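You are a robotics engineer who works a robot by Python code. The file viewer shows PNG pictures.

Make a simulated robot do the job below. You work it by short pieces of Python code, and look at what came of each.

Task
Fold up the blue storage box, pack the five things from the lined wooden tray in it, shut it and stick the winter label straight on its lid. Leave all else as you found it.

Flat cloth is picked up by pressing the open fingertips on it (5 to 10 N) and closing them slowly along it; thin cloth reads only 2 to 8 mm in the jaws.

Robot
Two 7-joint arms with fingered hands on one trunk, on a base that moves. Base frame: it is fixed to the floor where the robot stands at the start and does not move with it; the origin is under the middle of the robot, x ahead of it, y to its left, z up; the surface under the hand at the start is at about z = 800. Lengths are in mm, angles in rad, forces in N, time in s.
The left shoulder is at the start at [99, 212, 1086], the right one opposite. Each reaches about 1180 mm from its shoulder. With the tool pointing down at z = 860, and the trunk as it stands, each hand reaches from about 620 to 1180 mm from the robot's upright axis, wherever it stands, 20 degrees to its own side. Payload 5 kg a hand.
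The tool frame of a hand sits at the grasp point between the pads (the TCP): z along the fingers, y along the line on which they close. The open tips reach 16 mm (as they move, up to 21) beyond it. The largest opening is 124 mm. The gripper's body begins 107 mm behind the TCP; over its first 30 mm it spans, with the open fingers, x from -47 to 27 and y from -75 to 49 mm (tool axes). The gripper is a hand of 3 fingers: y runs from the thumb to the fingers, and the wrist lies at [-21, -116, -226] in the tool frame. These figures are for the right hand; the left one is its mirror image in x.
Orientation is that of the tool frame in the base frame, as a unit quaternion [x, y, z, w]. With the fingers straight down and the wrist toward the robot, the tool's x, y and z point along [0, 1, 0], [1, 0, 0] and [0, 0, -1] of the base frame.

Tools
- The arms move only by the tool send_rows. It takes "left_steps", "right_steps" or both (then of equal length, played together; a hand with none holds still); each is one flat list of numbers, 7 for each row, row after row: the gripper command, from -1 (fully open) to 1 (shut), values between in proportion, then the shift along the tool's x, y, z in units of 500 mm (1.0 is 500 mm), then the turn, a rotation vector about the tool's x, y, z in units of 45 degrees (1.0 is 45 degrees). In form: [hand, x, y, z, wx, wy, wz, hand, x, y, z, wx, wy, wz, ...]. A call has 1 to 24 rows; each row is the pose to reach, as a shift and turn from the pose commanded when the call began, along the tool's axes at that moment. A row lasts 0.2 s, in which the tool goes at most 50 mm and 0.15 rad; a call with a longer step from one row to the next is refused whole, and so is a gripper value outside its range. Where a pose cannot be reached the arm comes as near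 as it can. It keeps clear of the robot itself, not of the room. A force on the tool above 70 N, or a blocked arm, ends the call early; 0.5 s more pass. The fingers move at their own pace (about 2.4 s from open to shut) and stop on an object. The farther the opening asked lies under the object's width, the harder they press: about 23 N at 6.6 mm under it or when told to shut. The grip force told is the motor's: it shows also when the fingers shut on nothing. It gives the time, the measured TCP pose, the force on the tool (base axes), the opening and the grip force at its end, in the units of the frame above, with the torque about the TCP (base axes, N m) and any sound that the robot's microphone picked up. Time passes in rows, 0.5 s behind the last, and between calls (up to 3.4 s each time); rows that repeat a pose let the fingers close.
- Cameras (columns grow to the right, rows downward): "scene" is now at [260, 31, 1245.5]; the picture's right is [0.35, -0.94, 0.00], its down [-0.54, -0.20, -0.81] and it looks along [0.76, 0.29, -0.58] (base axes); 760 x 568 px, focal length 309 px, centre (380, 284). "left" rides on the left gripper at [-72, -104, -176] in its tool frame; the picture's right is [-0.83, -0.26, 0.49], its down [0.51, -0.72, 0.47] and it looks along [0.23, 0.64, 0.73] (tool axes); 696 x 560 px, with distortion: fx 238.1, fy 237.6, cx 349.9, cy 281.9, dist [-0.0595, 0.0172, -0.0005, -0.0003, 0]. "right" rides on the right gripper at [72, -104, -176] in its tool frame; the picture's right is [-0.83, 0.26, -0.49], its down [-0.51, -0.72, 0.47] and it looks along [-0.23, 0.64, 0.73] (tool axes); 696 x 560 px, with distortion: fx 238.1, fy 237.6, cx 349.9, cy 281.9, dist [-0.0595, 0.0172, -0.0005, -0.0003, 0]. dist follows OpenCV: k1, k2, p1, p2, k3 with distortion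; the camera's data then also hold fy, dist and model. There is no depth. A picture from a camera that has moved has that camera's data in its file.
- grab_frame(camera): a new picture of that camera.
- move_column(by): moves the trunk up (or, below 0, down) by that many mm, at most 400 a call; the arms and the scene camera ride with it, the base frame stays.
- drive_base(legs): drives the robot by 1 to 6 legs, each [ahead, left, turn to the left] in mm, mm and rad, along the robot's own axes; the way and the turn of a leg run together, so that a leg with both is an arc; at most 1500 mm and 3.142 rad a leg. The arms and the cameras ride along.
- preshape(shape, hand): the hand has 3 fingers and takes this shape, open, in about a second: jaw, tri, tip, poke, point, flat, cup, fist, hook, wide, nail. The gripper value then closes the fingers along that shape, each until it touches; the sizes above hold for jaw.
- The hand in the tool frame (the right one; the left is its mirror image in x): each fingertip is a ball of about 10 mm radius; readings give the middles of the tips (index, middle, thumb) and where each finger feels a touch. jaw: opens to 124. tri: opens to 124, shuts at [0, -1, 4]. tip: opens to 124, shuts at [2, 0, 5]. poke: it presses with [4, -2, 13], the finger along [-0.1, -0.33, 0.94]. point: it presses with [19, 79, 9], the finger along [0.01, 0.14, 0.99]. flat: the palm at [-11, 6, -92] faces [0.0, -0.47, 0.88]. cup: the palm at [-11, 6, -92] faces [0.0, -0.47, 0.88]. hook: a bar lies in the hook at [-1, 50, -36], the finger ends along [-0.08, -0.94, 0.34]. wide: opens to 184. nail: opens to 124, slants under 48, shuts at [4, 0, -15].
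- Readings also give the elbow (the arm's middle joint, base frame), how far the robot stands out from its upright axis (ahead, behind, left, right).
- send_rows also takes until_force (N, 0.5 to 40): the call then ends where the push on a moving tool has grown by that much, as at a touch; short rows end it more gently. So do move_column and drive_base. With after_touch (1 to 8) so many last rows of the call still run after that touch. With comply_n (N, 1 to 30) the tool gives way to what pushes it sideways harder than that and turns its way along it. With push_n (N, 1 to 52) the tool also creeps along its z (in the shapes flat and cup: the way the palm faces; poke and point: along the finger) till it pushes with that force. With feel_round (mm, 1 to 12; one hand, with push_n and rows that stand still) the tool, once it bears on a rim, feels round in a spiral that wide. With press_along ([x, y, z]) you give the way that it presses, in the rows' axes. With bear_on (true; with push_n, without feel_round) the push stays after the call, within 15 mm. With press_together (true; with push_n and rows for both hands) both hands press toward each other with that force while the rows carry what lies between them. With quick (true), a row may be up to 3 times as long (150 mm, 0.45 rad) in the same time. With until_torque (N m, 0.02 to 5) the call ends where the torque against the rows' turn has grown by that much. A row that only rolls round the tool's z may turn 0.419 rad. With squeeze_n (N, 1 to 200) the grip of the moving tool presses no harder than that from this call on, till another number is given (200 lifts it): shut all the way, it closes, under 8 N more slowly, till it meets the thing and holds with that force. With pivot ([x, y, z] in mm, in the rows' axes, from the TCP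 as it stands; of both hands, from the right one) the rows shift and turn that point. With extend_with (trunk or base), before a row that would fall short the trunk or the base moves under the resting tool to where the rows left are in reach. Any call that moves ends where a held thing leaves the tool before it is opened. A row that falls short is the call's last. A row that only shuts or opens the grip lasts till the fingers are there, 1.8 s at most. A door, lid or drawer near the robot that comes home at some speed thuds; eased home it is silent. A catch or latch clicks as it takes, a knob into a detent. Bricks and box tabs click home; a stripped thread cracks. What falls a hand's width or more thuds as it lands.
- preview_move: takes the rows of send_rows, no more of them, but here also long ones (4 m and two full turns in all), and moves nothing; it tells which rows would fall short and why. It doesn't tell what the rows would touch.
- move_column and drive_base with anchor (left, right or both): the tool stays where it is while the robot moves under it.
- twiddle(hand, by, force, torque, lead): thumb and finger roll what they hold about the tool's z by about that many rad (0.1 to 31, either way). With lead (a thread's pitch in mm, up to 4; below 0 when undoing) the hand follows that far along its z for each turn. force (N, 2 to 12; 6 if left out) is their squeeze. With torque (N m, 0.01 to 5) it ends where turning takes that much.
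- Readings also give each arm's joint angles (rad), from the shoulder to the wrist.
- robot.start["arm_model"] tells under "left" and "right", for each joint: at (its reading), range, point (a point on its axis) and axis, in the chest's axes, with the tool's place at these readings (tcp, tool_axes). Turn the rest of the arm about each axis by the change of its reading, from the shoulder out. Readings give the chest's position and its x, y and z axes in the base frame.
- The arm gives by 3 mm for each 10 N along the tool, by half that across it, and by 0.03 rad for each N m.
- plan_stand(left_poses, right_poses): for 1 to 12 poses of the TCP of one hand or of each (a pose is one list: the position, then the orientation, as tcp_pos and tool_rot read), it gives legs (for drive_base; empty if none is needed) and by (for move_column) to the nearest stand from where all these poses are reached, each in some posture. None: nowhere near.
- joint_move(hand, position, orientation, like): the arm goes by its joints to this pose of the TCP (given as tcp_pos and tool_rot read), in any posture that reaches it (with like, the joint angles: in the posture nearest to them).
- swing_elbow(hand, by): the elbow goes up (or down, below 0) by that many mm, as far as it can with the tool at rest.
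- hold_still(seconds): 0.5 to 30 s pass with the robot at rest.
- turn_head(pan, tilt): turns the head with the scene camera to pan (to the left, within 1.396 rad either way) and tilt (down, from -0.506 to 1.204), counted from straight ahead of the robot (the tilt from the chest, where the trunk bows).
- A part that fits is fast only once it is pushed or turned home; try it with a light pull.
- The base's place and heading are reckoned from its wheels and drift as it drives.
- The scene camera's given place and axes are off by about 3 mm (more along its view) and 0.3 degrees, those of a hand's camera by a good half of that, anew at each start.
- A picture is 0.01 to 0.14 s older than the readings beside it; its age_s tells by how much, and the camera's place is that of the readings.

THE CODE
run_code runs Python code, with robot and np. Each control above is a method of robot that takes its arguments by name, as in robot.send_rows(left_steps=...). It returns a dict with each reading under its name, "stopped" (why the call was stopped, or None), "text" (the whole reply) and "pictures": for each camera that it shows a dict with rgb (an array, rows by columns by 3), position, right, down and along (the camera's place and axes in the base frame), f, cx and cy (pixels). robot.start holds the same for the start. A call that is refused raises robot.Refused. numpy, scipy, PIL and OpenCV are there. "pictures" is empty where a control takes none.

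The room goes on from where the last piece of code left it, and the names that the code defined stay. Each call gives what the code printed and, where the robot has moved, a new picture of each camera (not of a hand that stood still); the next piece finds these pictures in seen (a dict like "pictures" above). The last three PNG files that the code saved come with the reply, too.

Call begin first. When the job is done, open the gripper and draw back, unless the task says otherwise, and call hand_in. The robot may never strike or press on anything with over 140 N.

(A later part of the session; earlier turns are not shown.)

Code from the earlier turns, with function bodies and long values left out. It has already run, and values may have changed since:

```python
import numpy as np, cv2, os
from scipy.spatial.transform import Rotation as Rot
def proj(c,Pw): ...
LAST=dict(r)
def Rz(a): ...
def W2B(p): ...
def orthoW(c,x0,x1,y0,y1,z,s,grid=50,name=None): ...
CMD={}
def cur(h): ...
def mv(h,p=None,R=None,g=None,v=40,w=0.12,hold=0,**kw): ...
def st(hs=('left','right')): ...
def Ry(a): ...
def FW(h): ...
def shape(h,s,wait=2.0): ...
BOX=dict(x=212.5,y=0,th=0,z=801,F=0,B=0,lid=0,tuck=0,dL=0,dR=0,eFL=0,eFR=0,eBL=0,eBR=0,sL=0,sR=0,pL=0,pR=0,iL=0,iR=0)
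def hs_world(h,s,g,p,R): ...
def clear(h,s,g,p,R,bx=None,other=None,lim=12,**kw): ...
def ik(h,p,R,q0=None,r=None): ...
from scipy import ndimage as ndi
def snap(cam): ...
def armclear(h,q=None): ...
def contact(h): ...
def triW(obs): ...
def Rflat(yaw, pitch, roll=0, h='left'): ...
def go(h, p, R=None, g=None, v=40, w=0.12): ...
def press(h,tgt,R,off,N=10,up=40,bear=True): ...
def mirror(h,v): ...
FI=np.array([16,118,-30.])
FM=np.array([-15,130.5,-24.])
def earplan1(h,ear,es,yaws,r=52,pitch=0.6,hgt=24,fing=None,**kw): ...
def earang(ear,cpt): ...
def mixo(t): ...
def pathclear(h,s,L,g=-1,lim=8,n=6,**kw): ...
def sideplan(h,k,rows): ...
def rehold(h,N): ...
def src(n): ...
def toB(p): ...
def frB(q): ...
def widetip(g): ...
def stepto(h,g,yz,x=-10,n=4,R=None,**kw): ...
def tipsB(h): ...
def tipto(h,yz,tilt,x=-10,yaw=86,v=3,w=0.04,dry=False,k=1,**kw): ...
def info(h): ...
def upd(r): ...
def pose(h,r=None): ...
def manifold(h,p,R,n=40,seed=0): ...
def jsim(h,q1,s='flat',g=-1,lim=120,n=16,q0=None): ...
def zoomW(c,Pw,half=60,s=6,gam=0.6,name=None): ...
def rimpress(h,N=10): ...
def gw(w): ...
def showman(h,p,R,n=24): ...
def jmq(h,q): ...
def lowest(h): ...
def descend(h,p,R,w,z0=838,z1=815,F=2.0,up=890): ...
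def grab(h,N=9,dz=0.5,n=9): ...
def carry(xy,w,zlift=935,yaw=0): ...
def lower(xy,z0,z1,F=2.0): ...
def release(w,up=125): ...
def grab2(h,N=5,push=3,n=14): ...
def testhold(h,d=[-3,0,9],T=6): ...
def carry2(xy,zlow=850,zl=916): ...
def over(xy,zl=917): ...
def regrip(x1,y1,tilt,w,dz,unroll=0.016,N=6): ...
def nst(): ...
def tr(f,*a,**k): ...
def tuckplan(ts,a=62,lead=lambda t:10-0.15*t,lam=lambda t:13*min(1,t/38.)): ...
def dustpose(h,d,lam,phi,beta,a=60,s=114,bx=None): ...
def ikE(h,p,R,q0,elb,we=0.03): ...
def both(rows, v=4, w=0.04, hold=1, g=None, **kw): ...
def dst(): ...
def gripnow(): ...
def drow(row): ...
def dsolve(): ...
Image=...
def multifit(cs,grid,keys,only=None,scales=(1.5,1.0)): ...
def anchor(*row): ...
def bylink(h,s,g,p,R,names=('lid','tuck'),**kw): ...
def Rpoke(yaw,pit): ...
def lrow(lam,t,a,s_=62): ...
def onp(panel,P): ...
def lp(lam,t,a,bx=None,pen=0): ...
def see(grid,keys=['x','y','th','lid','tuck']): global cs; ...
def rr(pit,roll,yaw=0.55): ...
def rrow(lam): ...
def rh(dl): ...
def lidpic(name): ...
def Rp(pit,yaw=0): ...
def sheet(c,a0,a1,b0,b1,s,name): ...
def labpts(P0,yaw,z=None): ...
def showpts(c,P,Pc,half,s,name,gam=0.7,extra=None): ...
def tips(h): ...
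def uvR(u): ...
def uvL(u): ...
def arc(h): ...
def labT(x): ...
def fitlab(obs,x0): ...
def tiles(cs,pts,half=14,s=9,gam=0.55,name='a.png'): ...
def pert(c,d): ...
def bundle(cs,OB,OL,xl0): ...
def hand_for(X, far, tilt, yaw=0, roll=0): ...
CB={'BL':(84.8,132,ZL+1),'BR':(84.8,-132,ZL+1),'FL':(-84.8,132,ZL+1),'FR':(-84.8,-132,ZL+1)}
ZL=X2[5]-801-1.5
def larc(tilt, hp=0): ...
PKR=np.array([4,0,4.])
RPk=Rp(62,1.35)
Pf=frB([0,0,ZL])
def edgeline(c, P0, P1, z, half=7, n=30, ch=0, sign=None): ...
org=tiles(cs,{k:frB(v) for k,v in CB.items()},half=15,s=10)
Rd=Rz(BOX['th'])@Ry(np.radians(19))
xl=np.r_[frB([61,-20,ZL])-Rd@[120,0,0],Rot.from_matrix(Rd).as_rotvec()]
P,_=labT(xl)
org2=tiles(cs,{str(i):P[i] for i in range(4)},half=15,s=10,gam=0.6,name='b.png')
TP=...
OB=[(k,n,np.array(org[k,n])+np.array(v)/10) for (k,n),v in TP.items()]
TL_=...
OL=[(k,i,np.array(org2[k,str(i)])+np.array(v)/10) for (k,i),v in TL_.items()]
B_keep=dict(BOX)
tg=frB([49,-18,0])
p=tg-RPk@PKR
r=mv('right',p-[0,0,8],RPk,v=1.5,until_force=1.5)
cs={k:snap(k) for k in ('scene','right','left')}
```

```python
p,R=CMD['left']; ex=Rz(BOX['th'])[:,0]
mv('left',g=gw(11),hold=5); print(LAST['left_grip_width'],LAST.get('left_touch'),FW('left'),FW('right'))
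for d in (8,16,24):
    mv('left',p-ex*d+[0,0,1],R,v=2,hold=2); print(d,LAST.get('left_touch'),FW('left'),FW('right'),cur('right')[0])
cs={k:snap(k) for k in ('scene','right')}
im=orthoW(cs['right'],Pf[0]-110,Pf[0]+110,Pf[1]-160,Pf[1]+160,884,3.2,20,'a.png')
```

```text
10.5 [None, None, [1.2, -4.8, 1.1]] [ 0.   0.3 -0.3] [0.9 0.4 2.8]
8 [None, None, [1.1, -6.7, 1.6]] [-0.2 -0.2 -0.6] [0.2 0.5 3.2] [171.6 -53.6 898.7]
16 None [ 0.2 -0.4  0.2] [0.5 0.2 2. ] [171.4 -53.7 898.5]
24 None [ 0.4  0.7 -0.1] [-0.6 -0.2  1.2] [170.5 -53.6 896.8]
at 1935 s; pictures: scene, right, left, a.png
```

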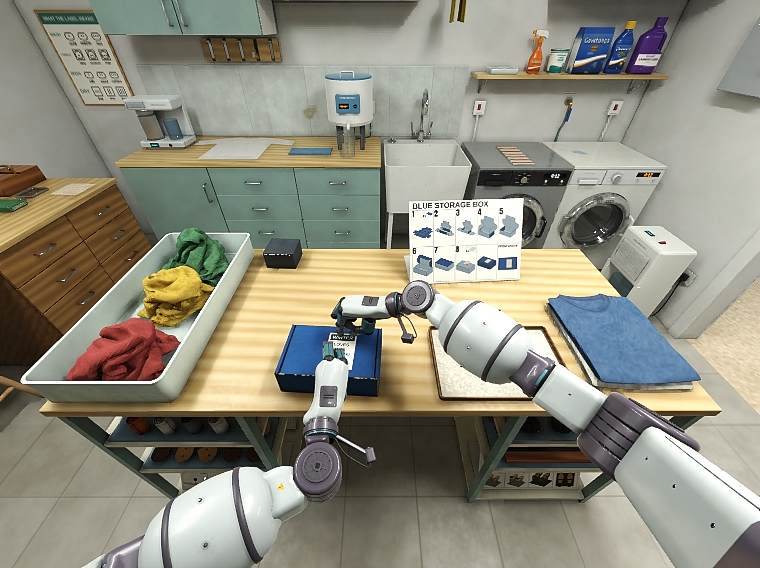

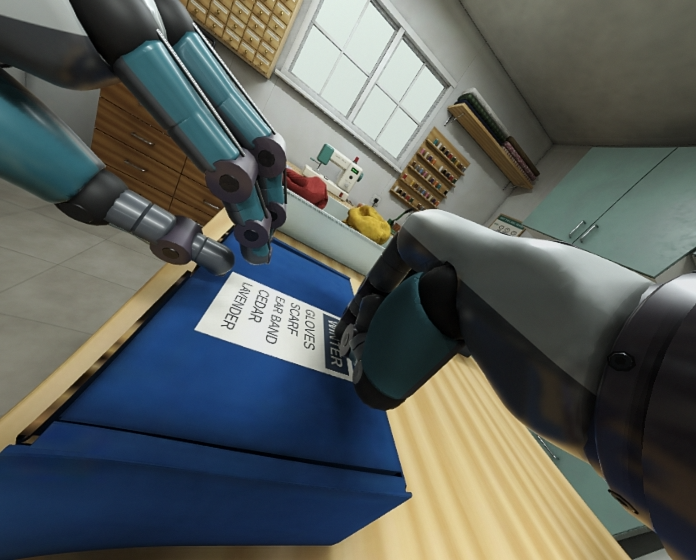

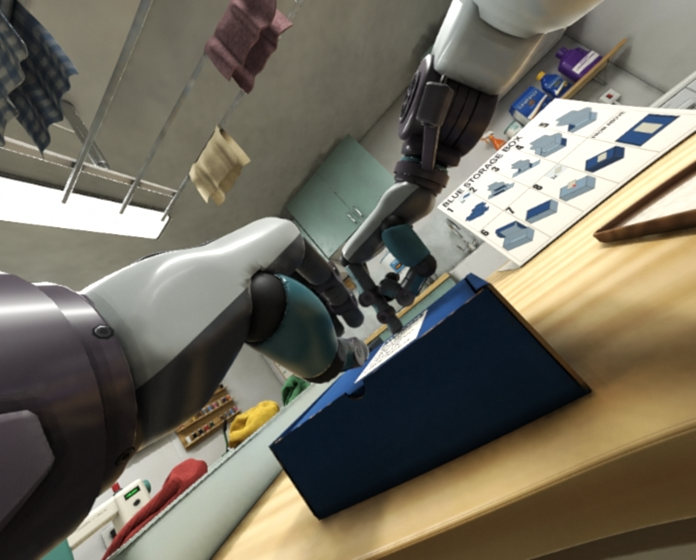

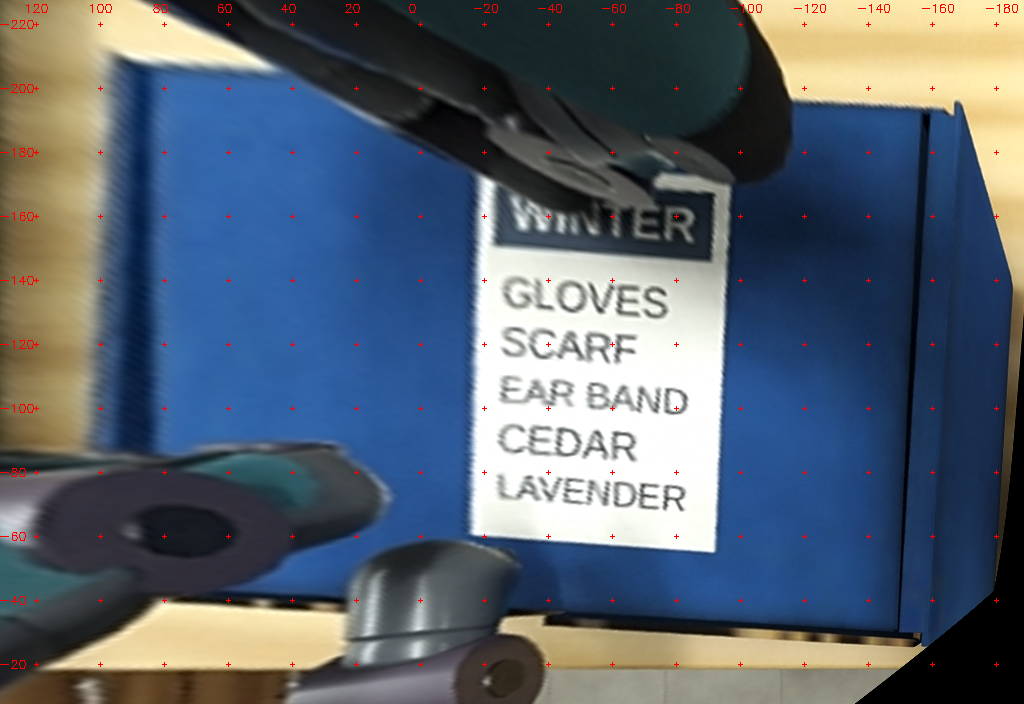

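```python
p,R=CMD['left']
mv('left',p-ex*20+[0,0,25],R,v=8); mv('left',[40,130,990],Rp(40,-0.1),v=20,w=0.08,hold=1)
cs={k:snap(k) for k in ('scene','right')}
def measure(c,z=882.5,far=True):
    o={}
    o['near']=edgeline(c,frB([-59,12,0]),frB([-59,-52,0]),z-1.5,sign=1)
    o['left']=edgeline(c,frB([-52,19,0]),frB([30,19,0]),z,sign=-1,half=9)
    o['right']=edgeline(c,frB([-52,-60,0]),frB([30,-60,0]),z,sign=1,half=9)
    if far:
        o['far']=edgeline(c,frB([61,14,0]),frB([61,-54,0]),884,sign=-1); o['hinge']=edgeline(c,frB([83,105,0]),frB([83,-105,0]),884,sign=1)
    for k,(m,a,r) in o.items(): print('  ',k,np.round(toB(m)[:2],1),round((a+45)%90-45,2),round(r,2))
for k in cs: print(k); measure(cs[k],far=False)
zoomW(cs['scene'],frB([10,-20,90]),(70,55),8,0.8,'c.png'); print(FW('right'))
```

```text
scene
   near [-59.3 -20. ] -3.93 0.51
   left [-11.   13.9] -4.25 0.47
   right [-11.  -63.5] -3.77 0.45
right
   near [-57. -20.] -4.32 0.04
   left [-11.   15.3] -1.75 0.15
   right [-11.  -63.7] -2.65 0.1
[-0.1  0.9  3.7]
at 1939 s; pictures: scene, left, c.png
```

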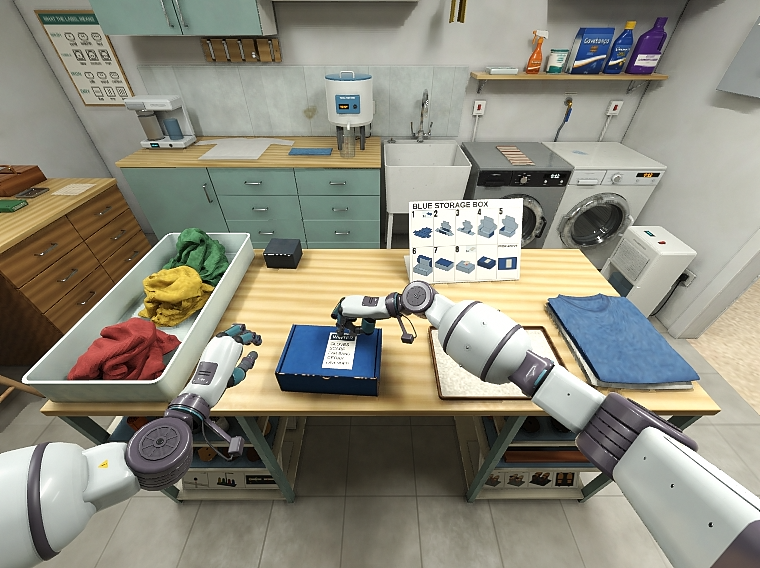

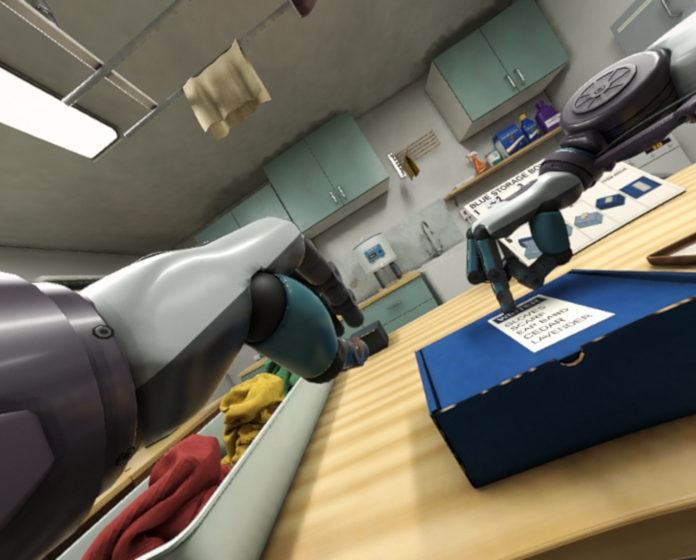

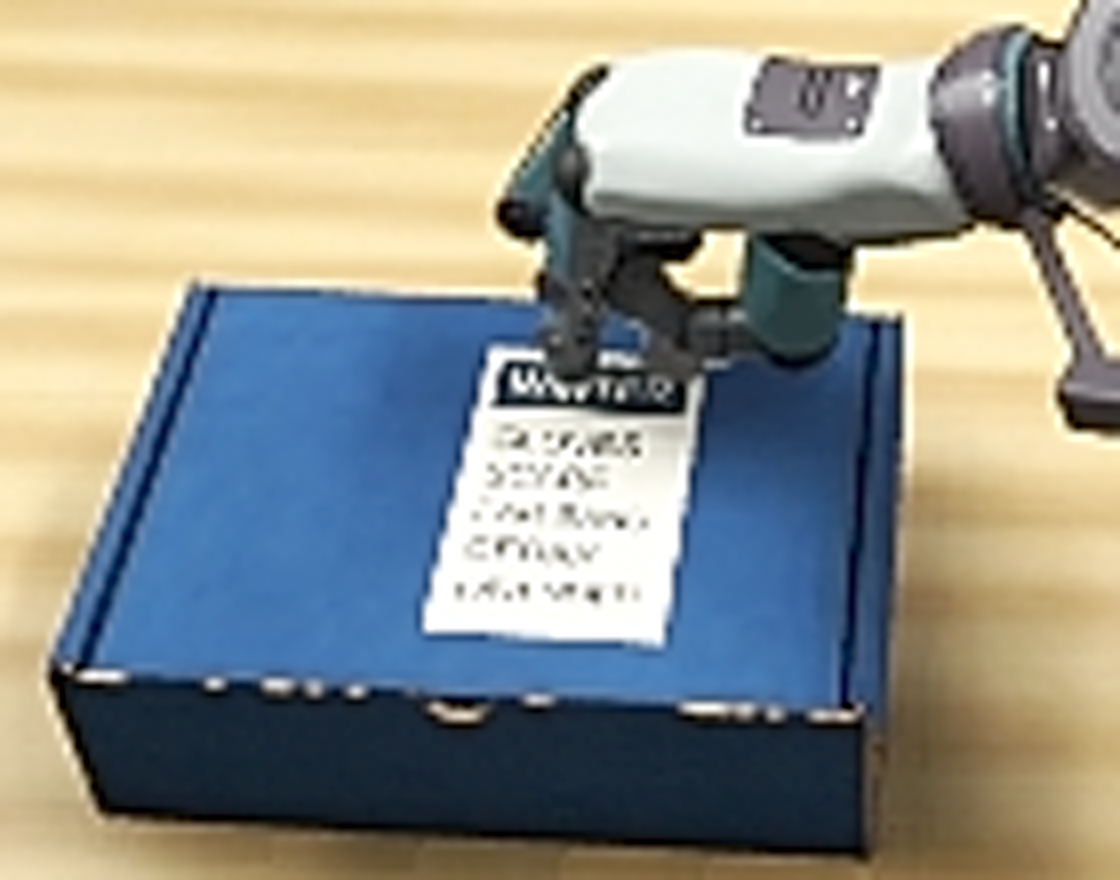

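```python
rehold('right',9); print('far end',FW('right'))
RPk2=Rp(70,1.3)
mv('right',CMD['right'][0]+[0,0,18],v=5)
def dab(xb,yb,N=10):
    tg=frB([xb,yb,0]); tg[2]=884-0.035*(60-xb)+10.5; p=tg-RPk2@PKR
    go('right',p+[0,0,12],RPk2,v=14,w=0.06)
    r=mv('right',p-[0,0,8],RPk2,v=2.5,until_force=2)
    mv('right',hold=8,push_n=N,press_along=[float(x) for x in RPk2.T@[0,0,-1]])
    print((xb,yb),FW('right'),[toB(c) for c in contact('right') or []])
    mv('right',CMD['right'][0]+[0,0,16],RPk2,v=5)
for xb,yb in ((0,-23),(-46,-23)): dab(xb,yb)
zoomW(snap('scene'),frB([10,-20,90]),(70,55),8,0.8,'c.png')
```

```text
far end [-0.1 -0.6  6.4]
(0, -23) [1.3 0.8 9.7] [array([ -2.5, -12.9,  81.8])]
(-46, -23) [ 0.2 -2.   8.7] [array([-46.2, -12.8,  81.3])]
at 1957 s; pictures: scene, right, c.png
```

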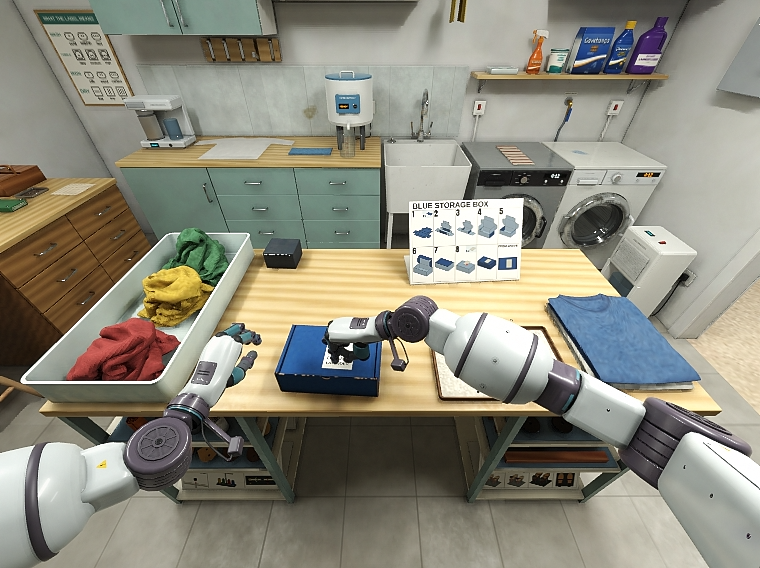

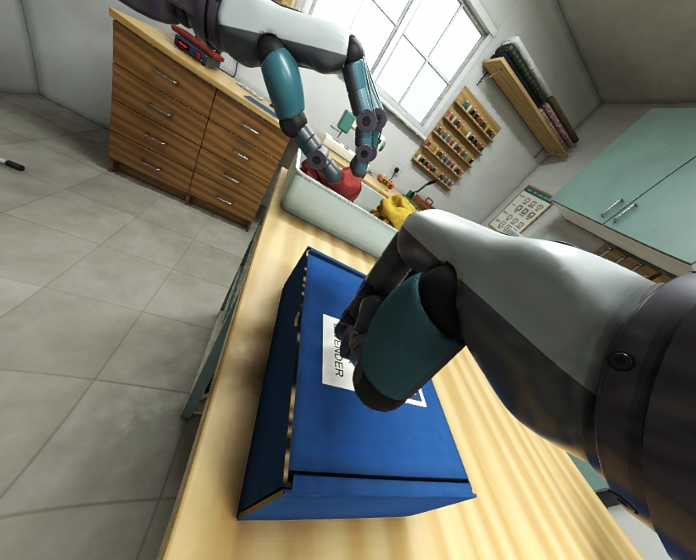

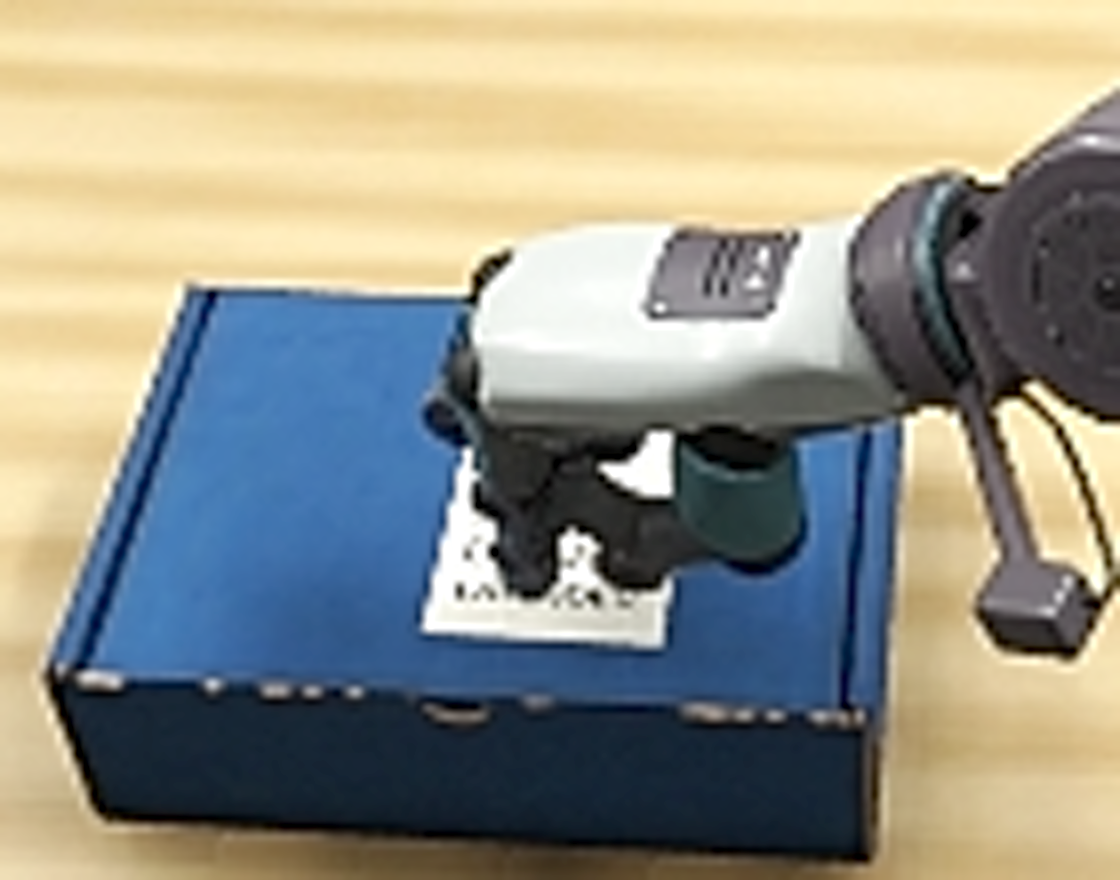

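```python
for xb,yb in ((-46,-5),(0,-5),(47,-5),(47,-32),(47,-58),(0,-58),(-46,-58),(0,-32)): dab(xb,yb,11)
mv('right',CMD['right'][0]+[0,0,30],v=12)
Rv=Rp(95,1.3); pv=np.array([215,-150,975.]); print(ik('right',pv,Rv)[:2])
go('right',pv,Rv,v=15,w=0.07)
cs={k:snap(k) for k in ('scene','right','left')}
for k in ('scene','right'): print(k); measure(cs[k])
im=orthoW(cs['right'],Pf[0]-110,Pf[0]+110,Pf[1]-160,Pf[1]+160,883,3.2,20,'a.png')
zoomW(cs['scene'],frB([10,-20,90]),(70,55),8,0.8,'c.png')
```

```text
(-46, -5) [-0.1 -0.7  9.8] [array([-47.6,   5.9,  80.8])]
(0, -5) [ 0.3 -1.6 11.6] [array([-2.2,  4.4, 82.9])]
(47, -5) [ 0.5  0.2 10.3] [array([45.2,  3.4, 84.3])]
(47, -32) [-0.2 -0.7  9.7] [array([ 47.6, -24.1,  83.8])]
(47, -58) [-0.4 -0.6 10.8] [array([ 46.1, -50. ,  84.5])]
(0, -58) [ 0.6 -0.7 12.3] [array([ -1.6, -46.7,  82.5])]
(-46, -58) [-0.1 -0.2  9.7] [array([-48. , -48.7,  81.5])]
(0, -32) [ 0.2 -0.9 11.1] [array([ -1.3, -21.8,  82.7])]
(array([ 1.2,  0.4, -1.1,  1.4,  1.3, -1.2, -0.5]), 0.004014189930661682)
scene
   near [-59.3 -20. ] -4.24 0.49
   left [-11.   14.2] -3.69 0.51
   right [-11.  -63.2] -4.02 0.48
   far [ 56.1 -20. ] -4.12 0.36
   hinge [79.5  0. ] -3.57 0.61
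right
   near [-59. -20.] -4.17 0.05
   left [-11.   17.2] -2.86 0.11
   right [-11.  -61.3] -3.3 0.14
   far [ 58.3 -20. ] -4.21 0.13
   hinge [83.6 -0. ] -3.52 0.15
at 2017 s; pictures: scene, right, a.png, c.png
```

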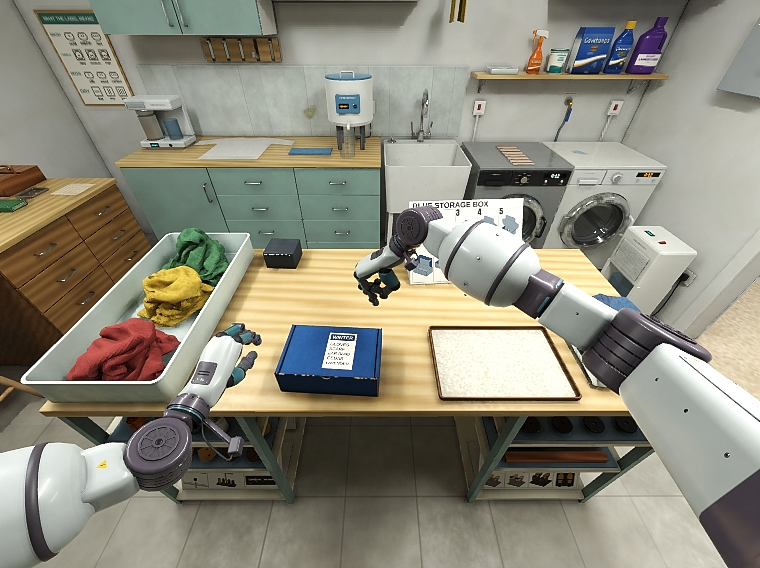

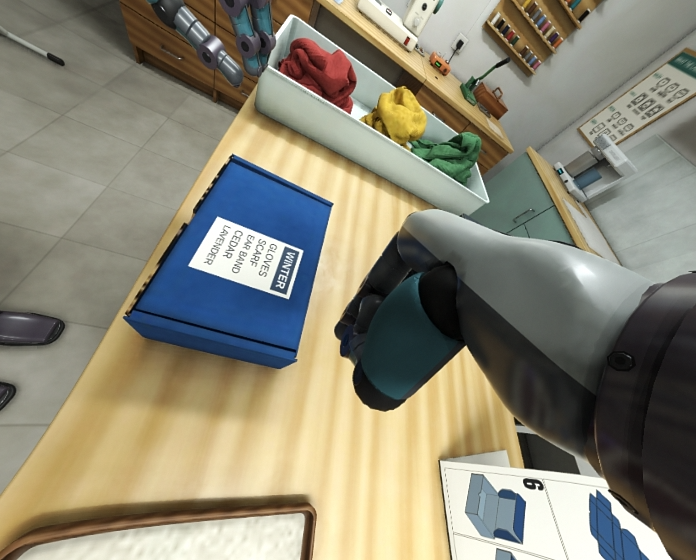

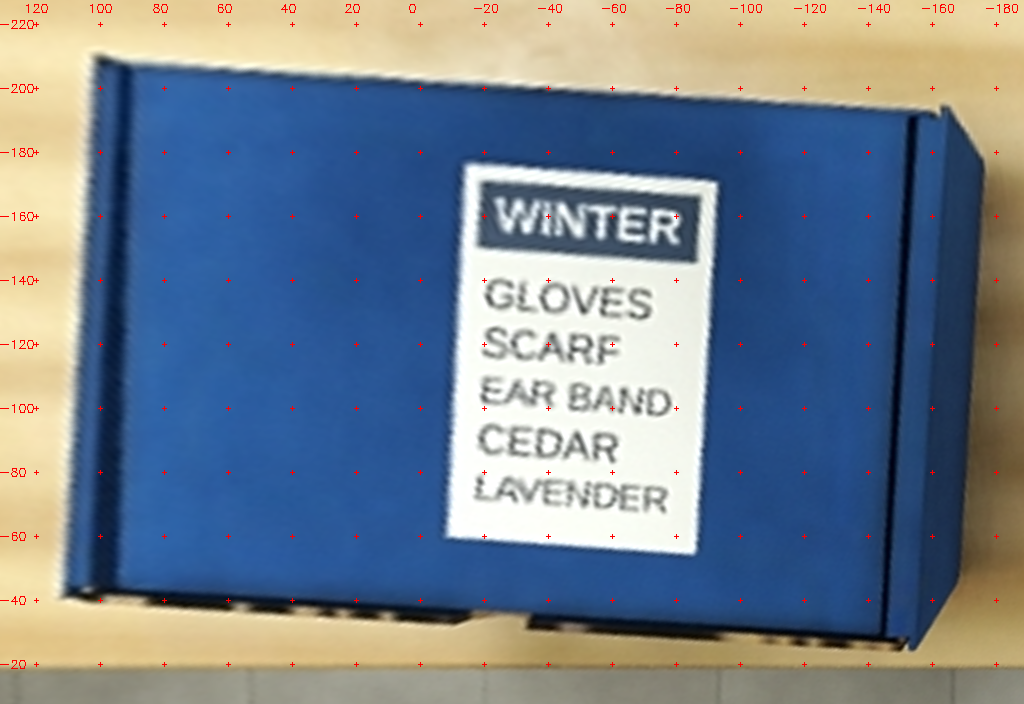

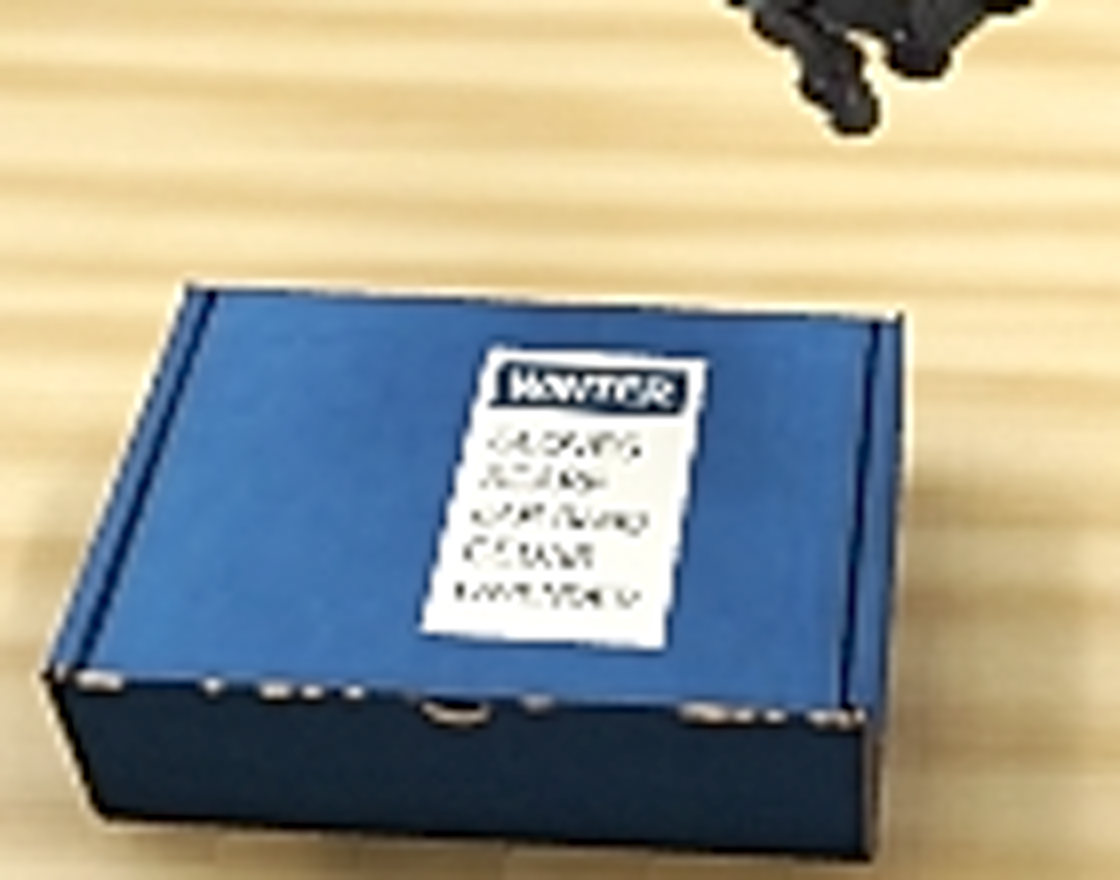

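```python
BOX.update(z=801,lid=91.5,tuck=88.5,B=90)
Rl_=Rp(62,-0.5); Rf=Rflat(1.25,np.radians(42),0.25)
pl=frB([0,80,0]); pl[2]=882+15
tg=frB([8,-28,0]); tg[2]=883+10; pr=tg-Rf@FM
for h,s,g,p,R in (('left','jaw',1,pl,Rl_),('right','flat',-1,pr,Rf)):
    q,e,el,wr=ik(h,p,R); print(h,p,round(e,1),np.round(q,2).tolist(),np.round(el),armclear(h,q),bylink(h,s,g,p,R,names=('lid','F','pR','pL')))
print(clear('right','flat',-1,pr,Rf,other=hs_world('left','jaw',1,pl,Rl_),lim=40).get('hand'),toB(pr+Rf@FI))
print(pathclear('right','flat',[CMD['right'],(pr+[30,-30,70],Rf),(pr+[0,0,20],Rf)],lim=30))
```

```text
left [122.6  51.3 897. ] 0.0 [0.95, 1.12, -1.38, 1.95, -0.19, -0.38, 1.4] [-330.  471. 1207.] {} {'idx2': 19, 'idx3': 3, 'mid2': 22, 'mid3': 3, 'th2': 8, 'th3': -6}
right [  45.9 -164.5  878.4] 0.0 [0.93, 0.65, -1.1, 1.79, 1.21, -1.05, -0.12] [-223. -633. 1097.] {} {'idx2': 22, 'idx3': 11, 'mid2': 11, 'mid3': -1}
None [-23.7 -27.  104.2]
{'lid': (18.8, 'mid3')}
at 2017 s; pictures: none, as the robot has not moved
```

```python
Rf=Rflat(1.25,np.radians(45),0.0)
shape('right','flat',1.0)
mv('left',g=1.0,hold=6,squeeze_n=14)
Rl_=Rp(66,-0.45)
mv('left',[90,80,970],Rl_,v=18,w=0.07)
tl=frB([0,82,0]); tl[2]=883+10.5
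press('left',tl,Rl_,np.array([0,-11,4.]),N=8,up=35)
tg=frB([15,-32,0]); tg[2]=884+10
print(bylink('right','flat',-1,tg-Rf@FM,Rf,names=('lid','F','pR','pL')))
go('right',tg-Rf@FM+[25,-25,75],Rf,v=18,w=0.07)
press('right',tg,Rf,FM,N=4,up=30,bear=False)
p0=CMD['right'][0].copy(); ey=Rz(BOX['th'])[:,1]; pa=[float(x) for x in Rf.T@[0,0,-1]]
for d in (3,6,10):
    mv('right',np.r_[(p0+ey*d)[:2],CMD['right'][0][2]],Rf,v=1,push_n=4,press_along=pa); print(d,FW('right'),FW('left'),[toB(c) for c in contact('right') or []],cur('right')[0]-p0)
mv('right',CMD['right'][0]+[0,0,25],v=5); mv('left',CMD['left'][0]+[0,0,25],v=5)
go('right',[190,-230,975],Rflat(1.25,np.radians(55),0.0),v=18,w=0.07); mv('left',[60,150,990],Rp(55,-0.25),v=18,w=0.07,hold=1)
cs={k:snap(k) for k in ('scene','right')}
for k in ('scene','right'): print(k); measure(cs[k])
zoomW(cs['scene'],frB([10,-20,90]),(70,55),8,0.8,'c.png')
```

```text
left [-2.5 -0.4  7.6] None {}
{'idx2': 18, 'idx3': 7, 'mid2': 12, 'mid3': 0}
right [-0.1 -0.1  4. ] [[130.6, -60.6, 884.6]] {}
3 [-1.6 -2.5  5.4] [-1.   1.5  8. ] [array([ 15.9, -31.1,  82.3])] [-0.1  2.4  0.7]
6 [-1.6 -2.8  5.4] [-1.4  0.9  7.4] [array([ 17.7, -25.3,  85. ])] [1.8 5.8 2.4]
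10 [ 0.9 -2.3  4.8] [-1.6  1.   7.1] [array([ 15.4, -24.9,  83.2])] [-1.1  8.3  3.4]
scene
   near [-59.6 -20. ] -3.87 0.49
   left [-11.   14.3] -3.94 0.49
   right [-11.  -63.2] -4.0 0.47
   far [ 56.6 -20. ] -4.56 0.41
   hinge [79.6  0. ] -3.63 0.58
right
   near [-57.6 -20. ] -4.17 0.1
   left [-11.   18.5] -2.7 0.15
   right [-11.  -60.1] -3.04 0.11
   far [ 59.6 -20. ] -4.16 0.17
   hinge [84.2  0. ] -3.52 1.82
at 2052 s; pictures: scene, right, left, c.png
```

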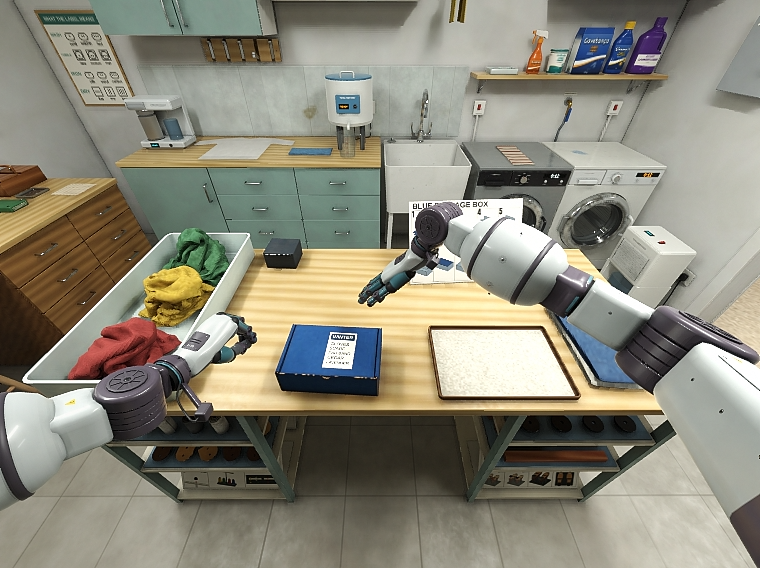

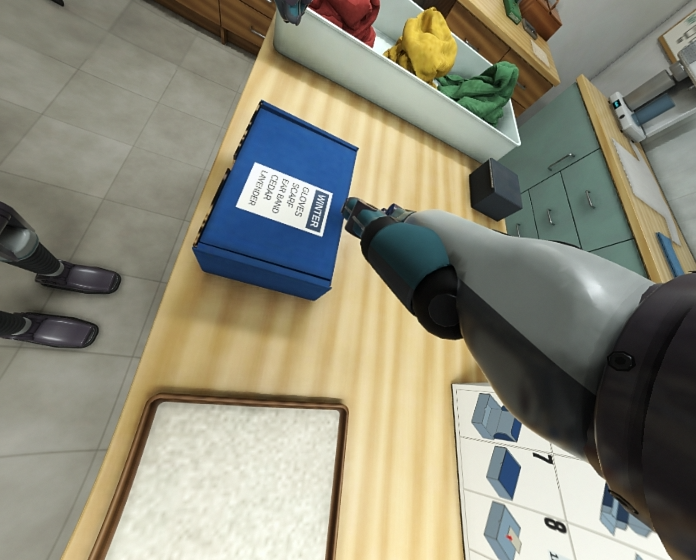

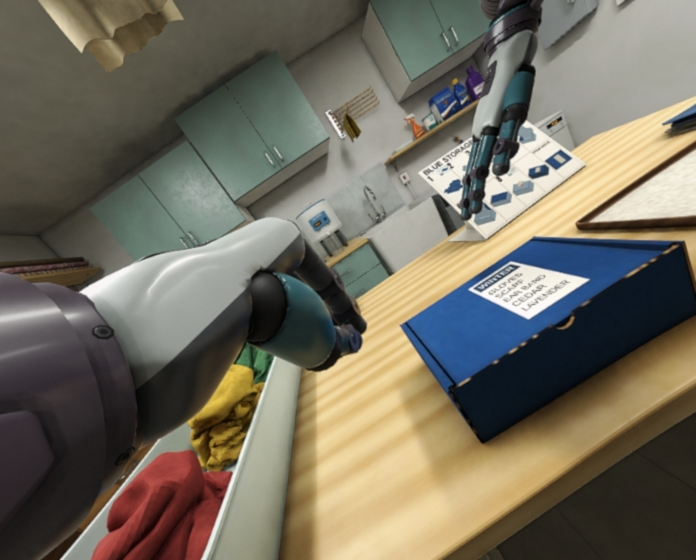

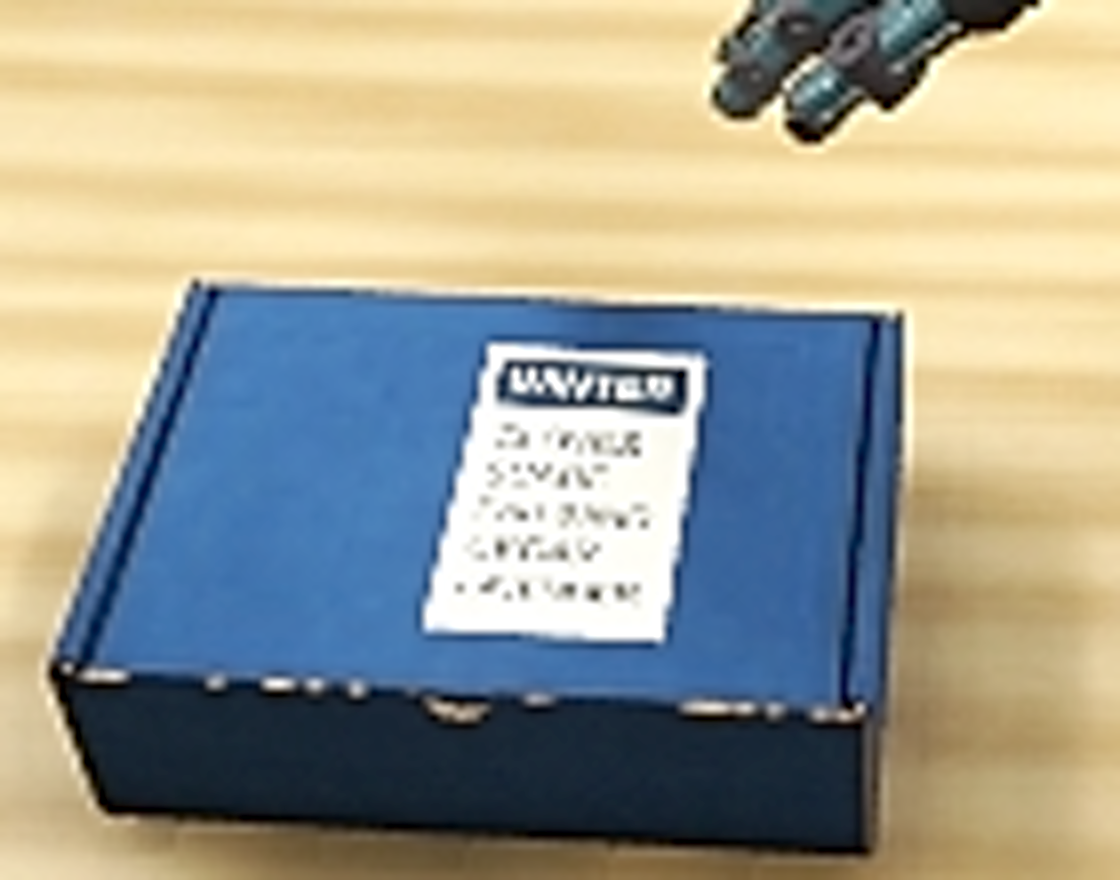

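```python
mv('left',[40,170,1030],Rp(50,-0.2),v=18,w=0.07); mv('left',g=-1.0,hold=10,squeeze_n=200)
go('right',[120,-330,1040],Rp(55,0.5),v=22,w=0.08); shape('right','jaw',1.0)
go('right',[40,-400,1040],Rp(50,0.3),v=22,w=0.08)
upd(robot.hold_still(seconds=20)); st(); print(armclear('left'),armclear('right'),lowest('left'),lowest('right'))
cs={k:snap(k) for k in ('scene','right','left')}
measure(cs['scene'])
c=cs['scene']; im=cv2.resize(c['rgb'][190:430,10:720],None,fx=2,fy=2,interpolation=cv2.INTER_CUBIC)
for P in ([589.4,295,799.5],[585.8,176.9,799.5],[12,-312,820],[275,-312,820],[12,-700,820],[493,-271,800],[527,-699,800],[12,366,902],[685,366,902]):
    u=proj(c,W2B(np.array([P],float)))[0]; cv2.circle(im,tuple(((u-[10,190])*2).astype(int)),3,(255,0,0),-1)
Image.fromarray(im).save('a.png')
zoomW(cs['right'],frB([0,0,60]),(120,100),4,0.6,'b.png'); zoomW(cs['left'],frB([0,0,60]),(140,100),4,0.6,'c.png')
```

```text
left: p=[  39.1  169.3 1024.2] err=5.9/0.006 z=[0.63, -0.12, -0.76] y=[0.75, -0.15, 0.64] F=[ 0.1 -0.1 -0.5] w=124.3 gf=0.1 jaw elb=[-473.3  528.2 1294.2]
right: p=[  41.2 -401.  1039.8] err=1.6/0.007 z=[0.61, 0.2, -0.77] y=[0.73, 0.22, 0.64] F=[ 0.3 -0.2 -0.5] w=116.0 gf=0.2 jaw elb=[-534.6 -747.4 1080.4]
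{} {} [1066.3, 1066.6, 976.5] [1082.6, 1082.4, 991.4]
   near [-59.3 -20. ] -3.92 0.52
   left [-11.   14.3] -3.94 0.53
   right [-11.  -63.5] -4.03 0.54
   far [ 56.9 -20. ] -4.43 0.55
   hinge [79.7 -0. ] -3.61 0.56
at 2085 s; pictures: scene, right, left, a.png, b.png, c.png
```

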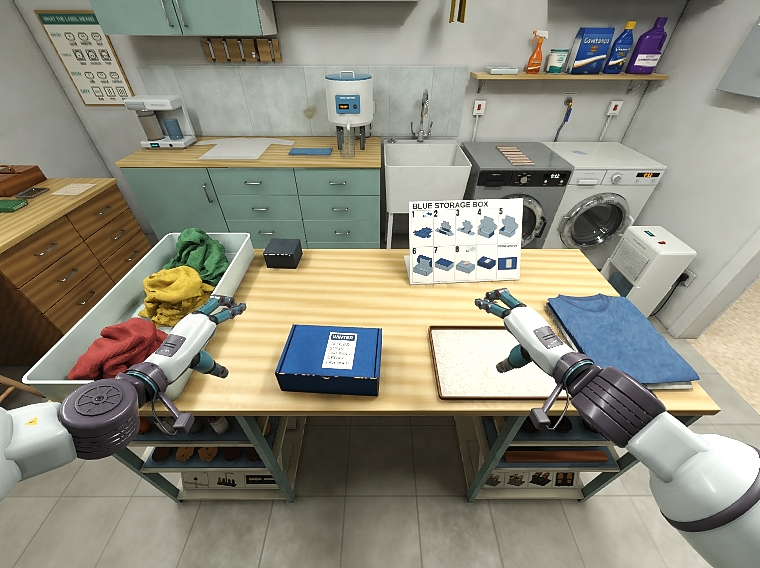

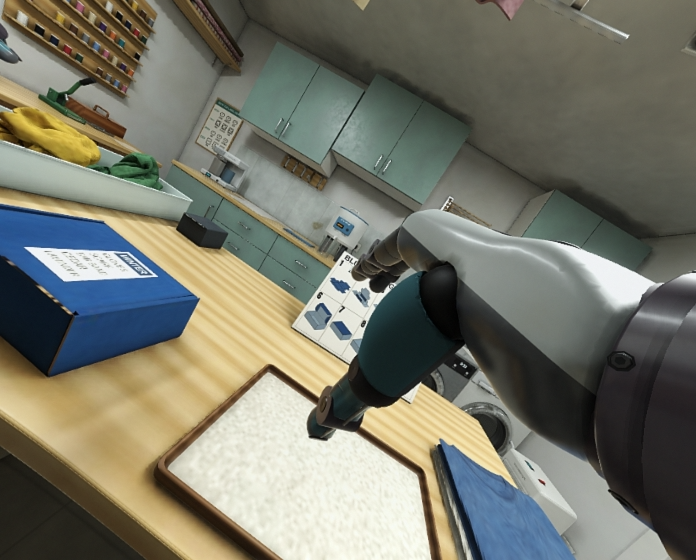

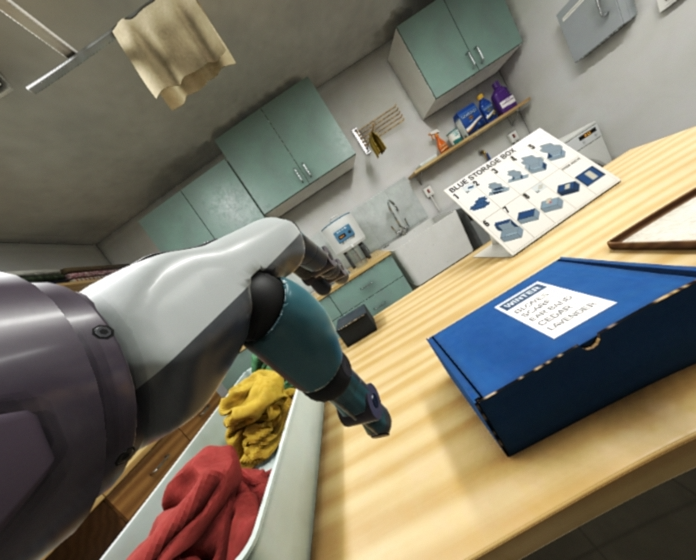

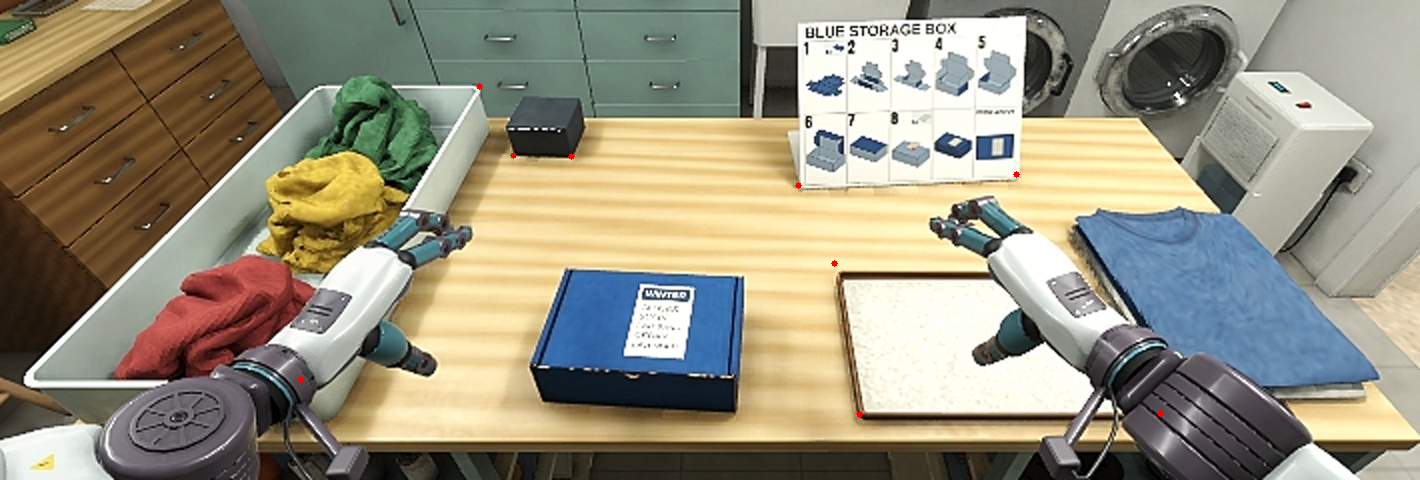

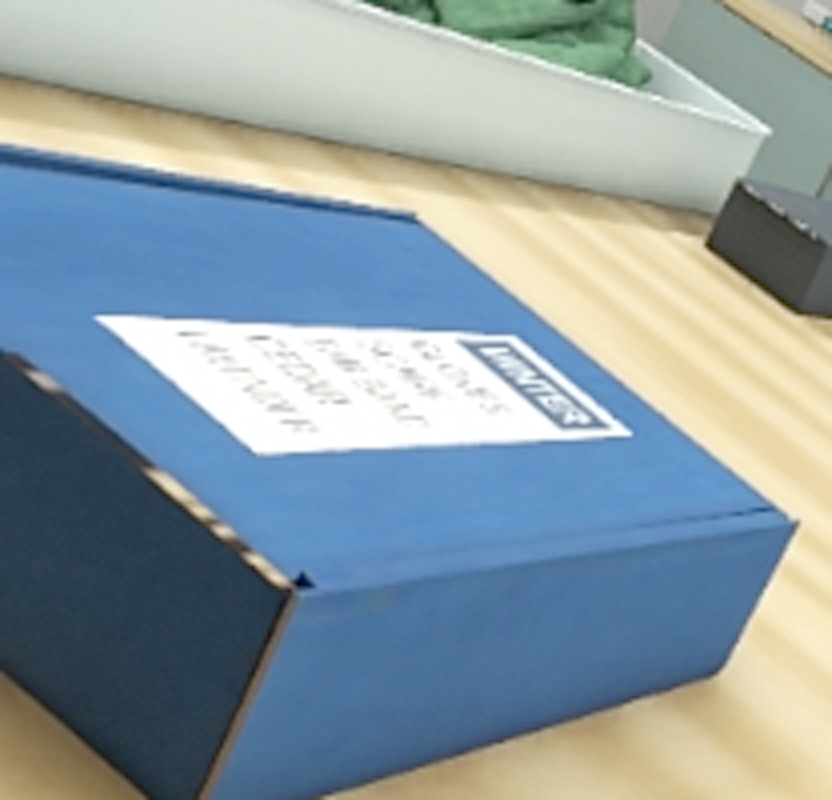

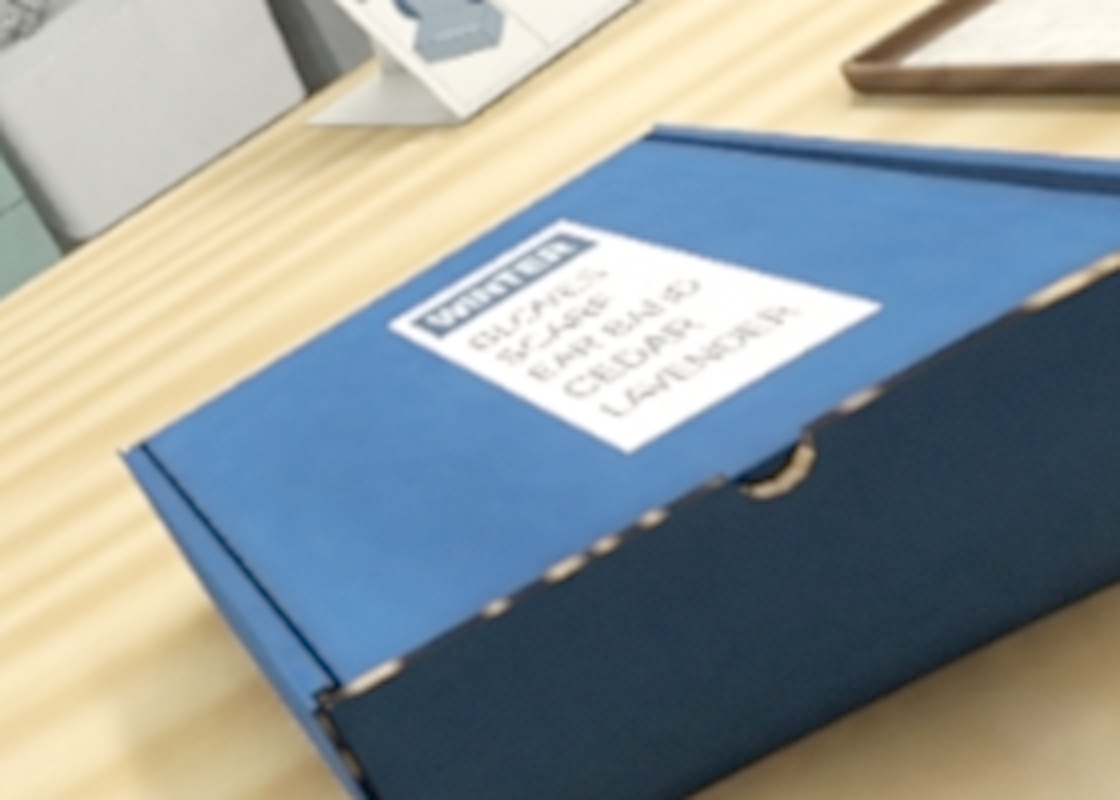

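Request:
hand_in()

```text
Handed in.
```

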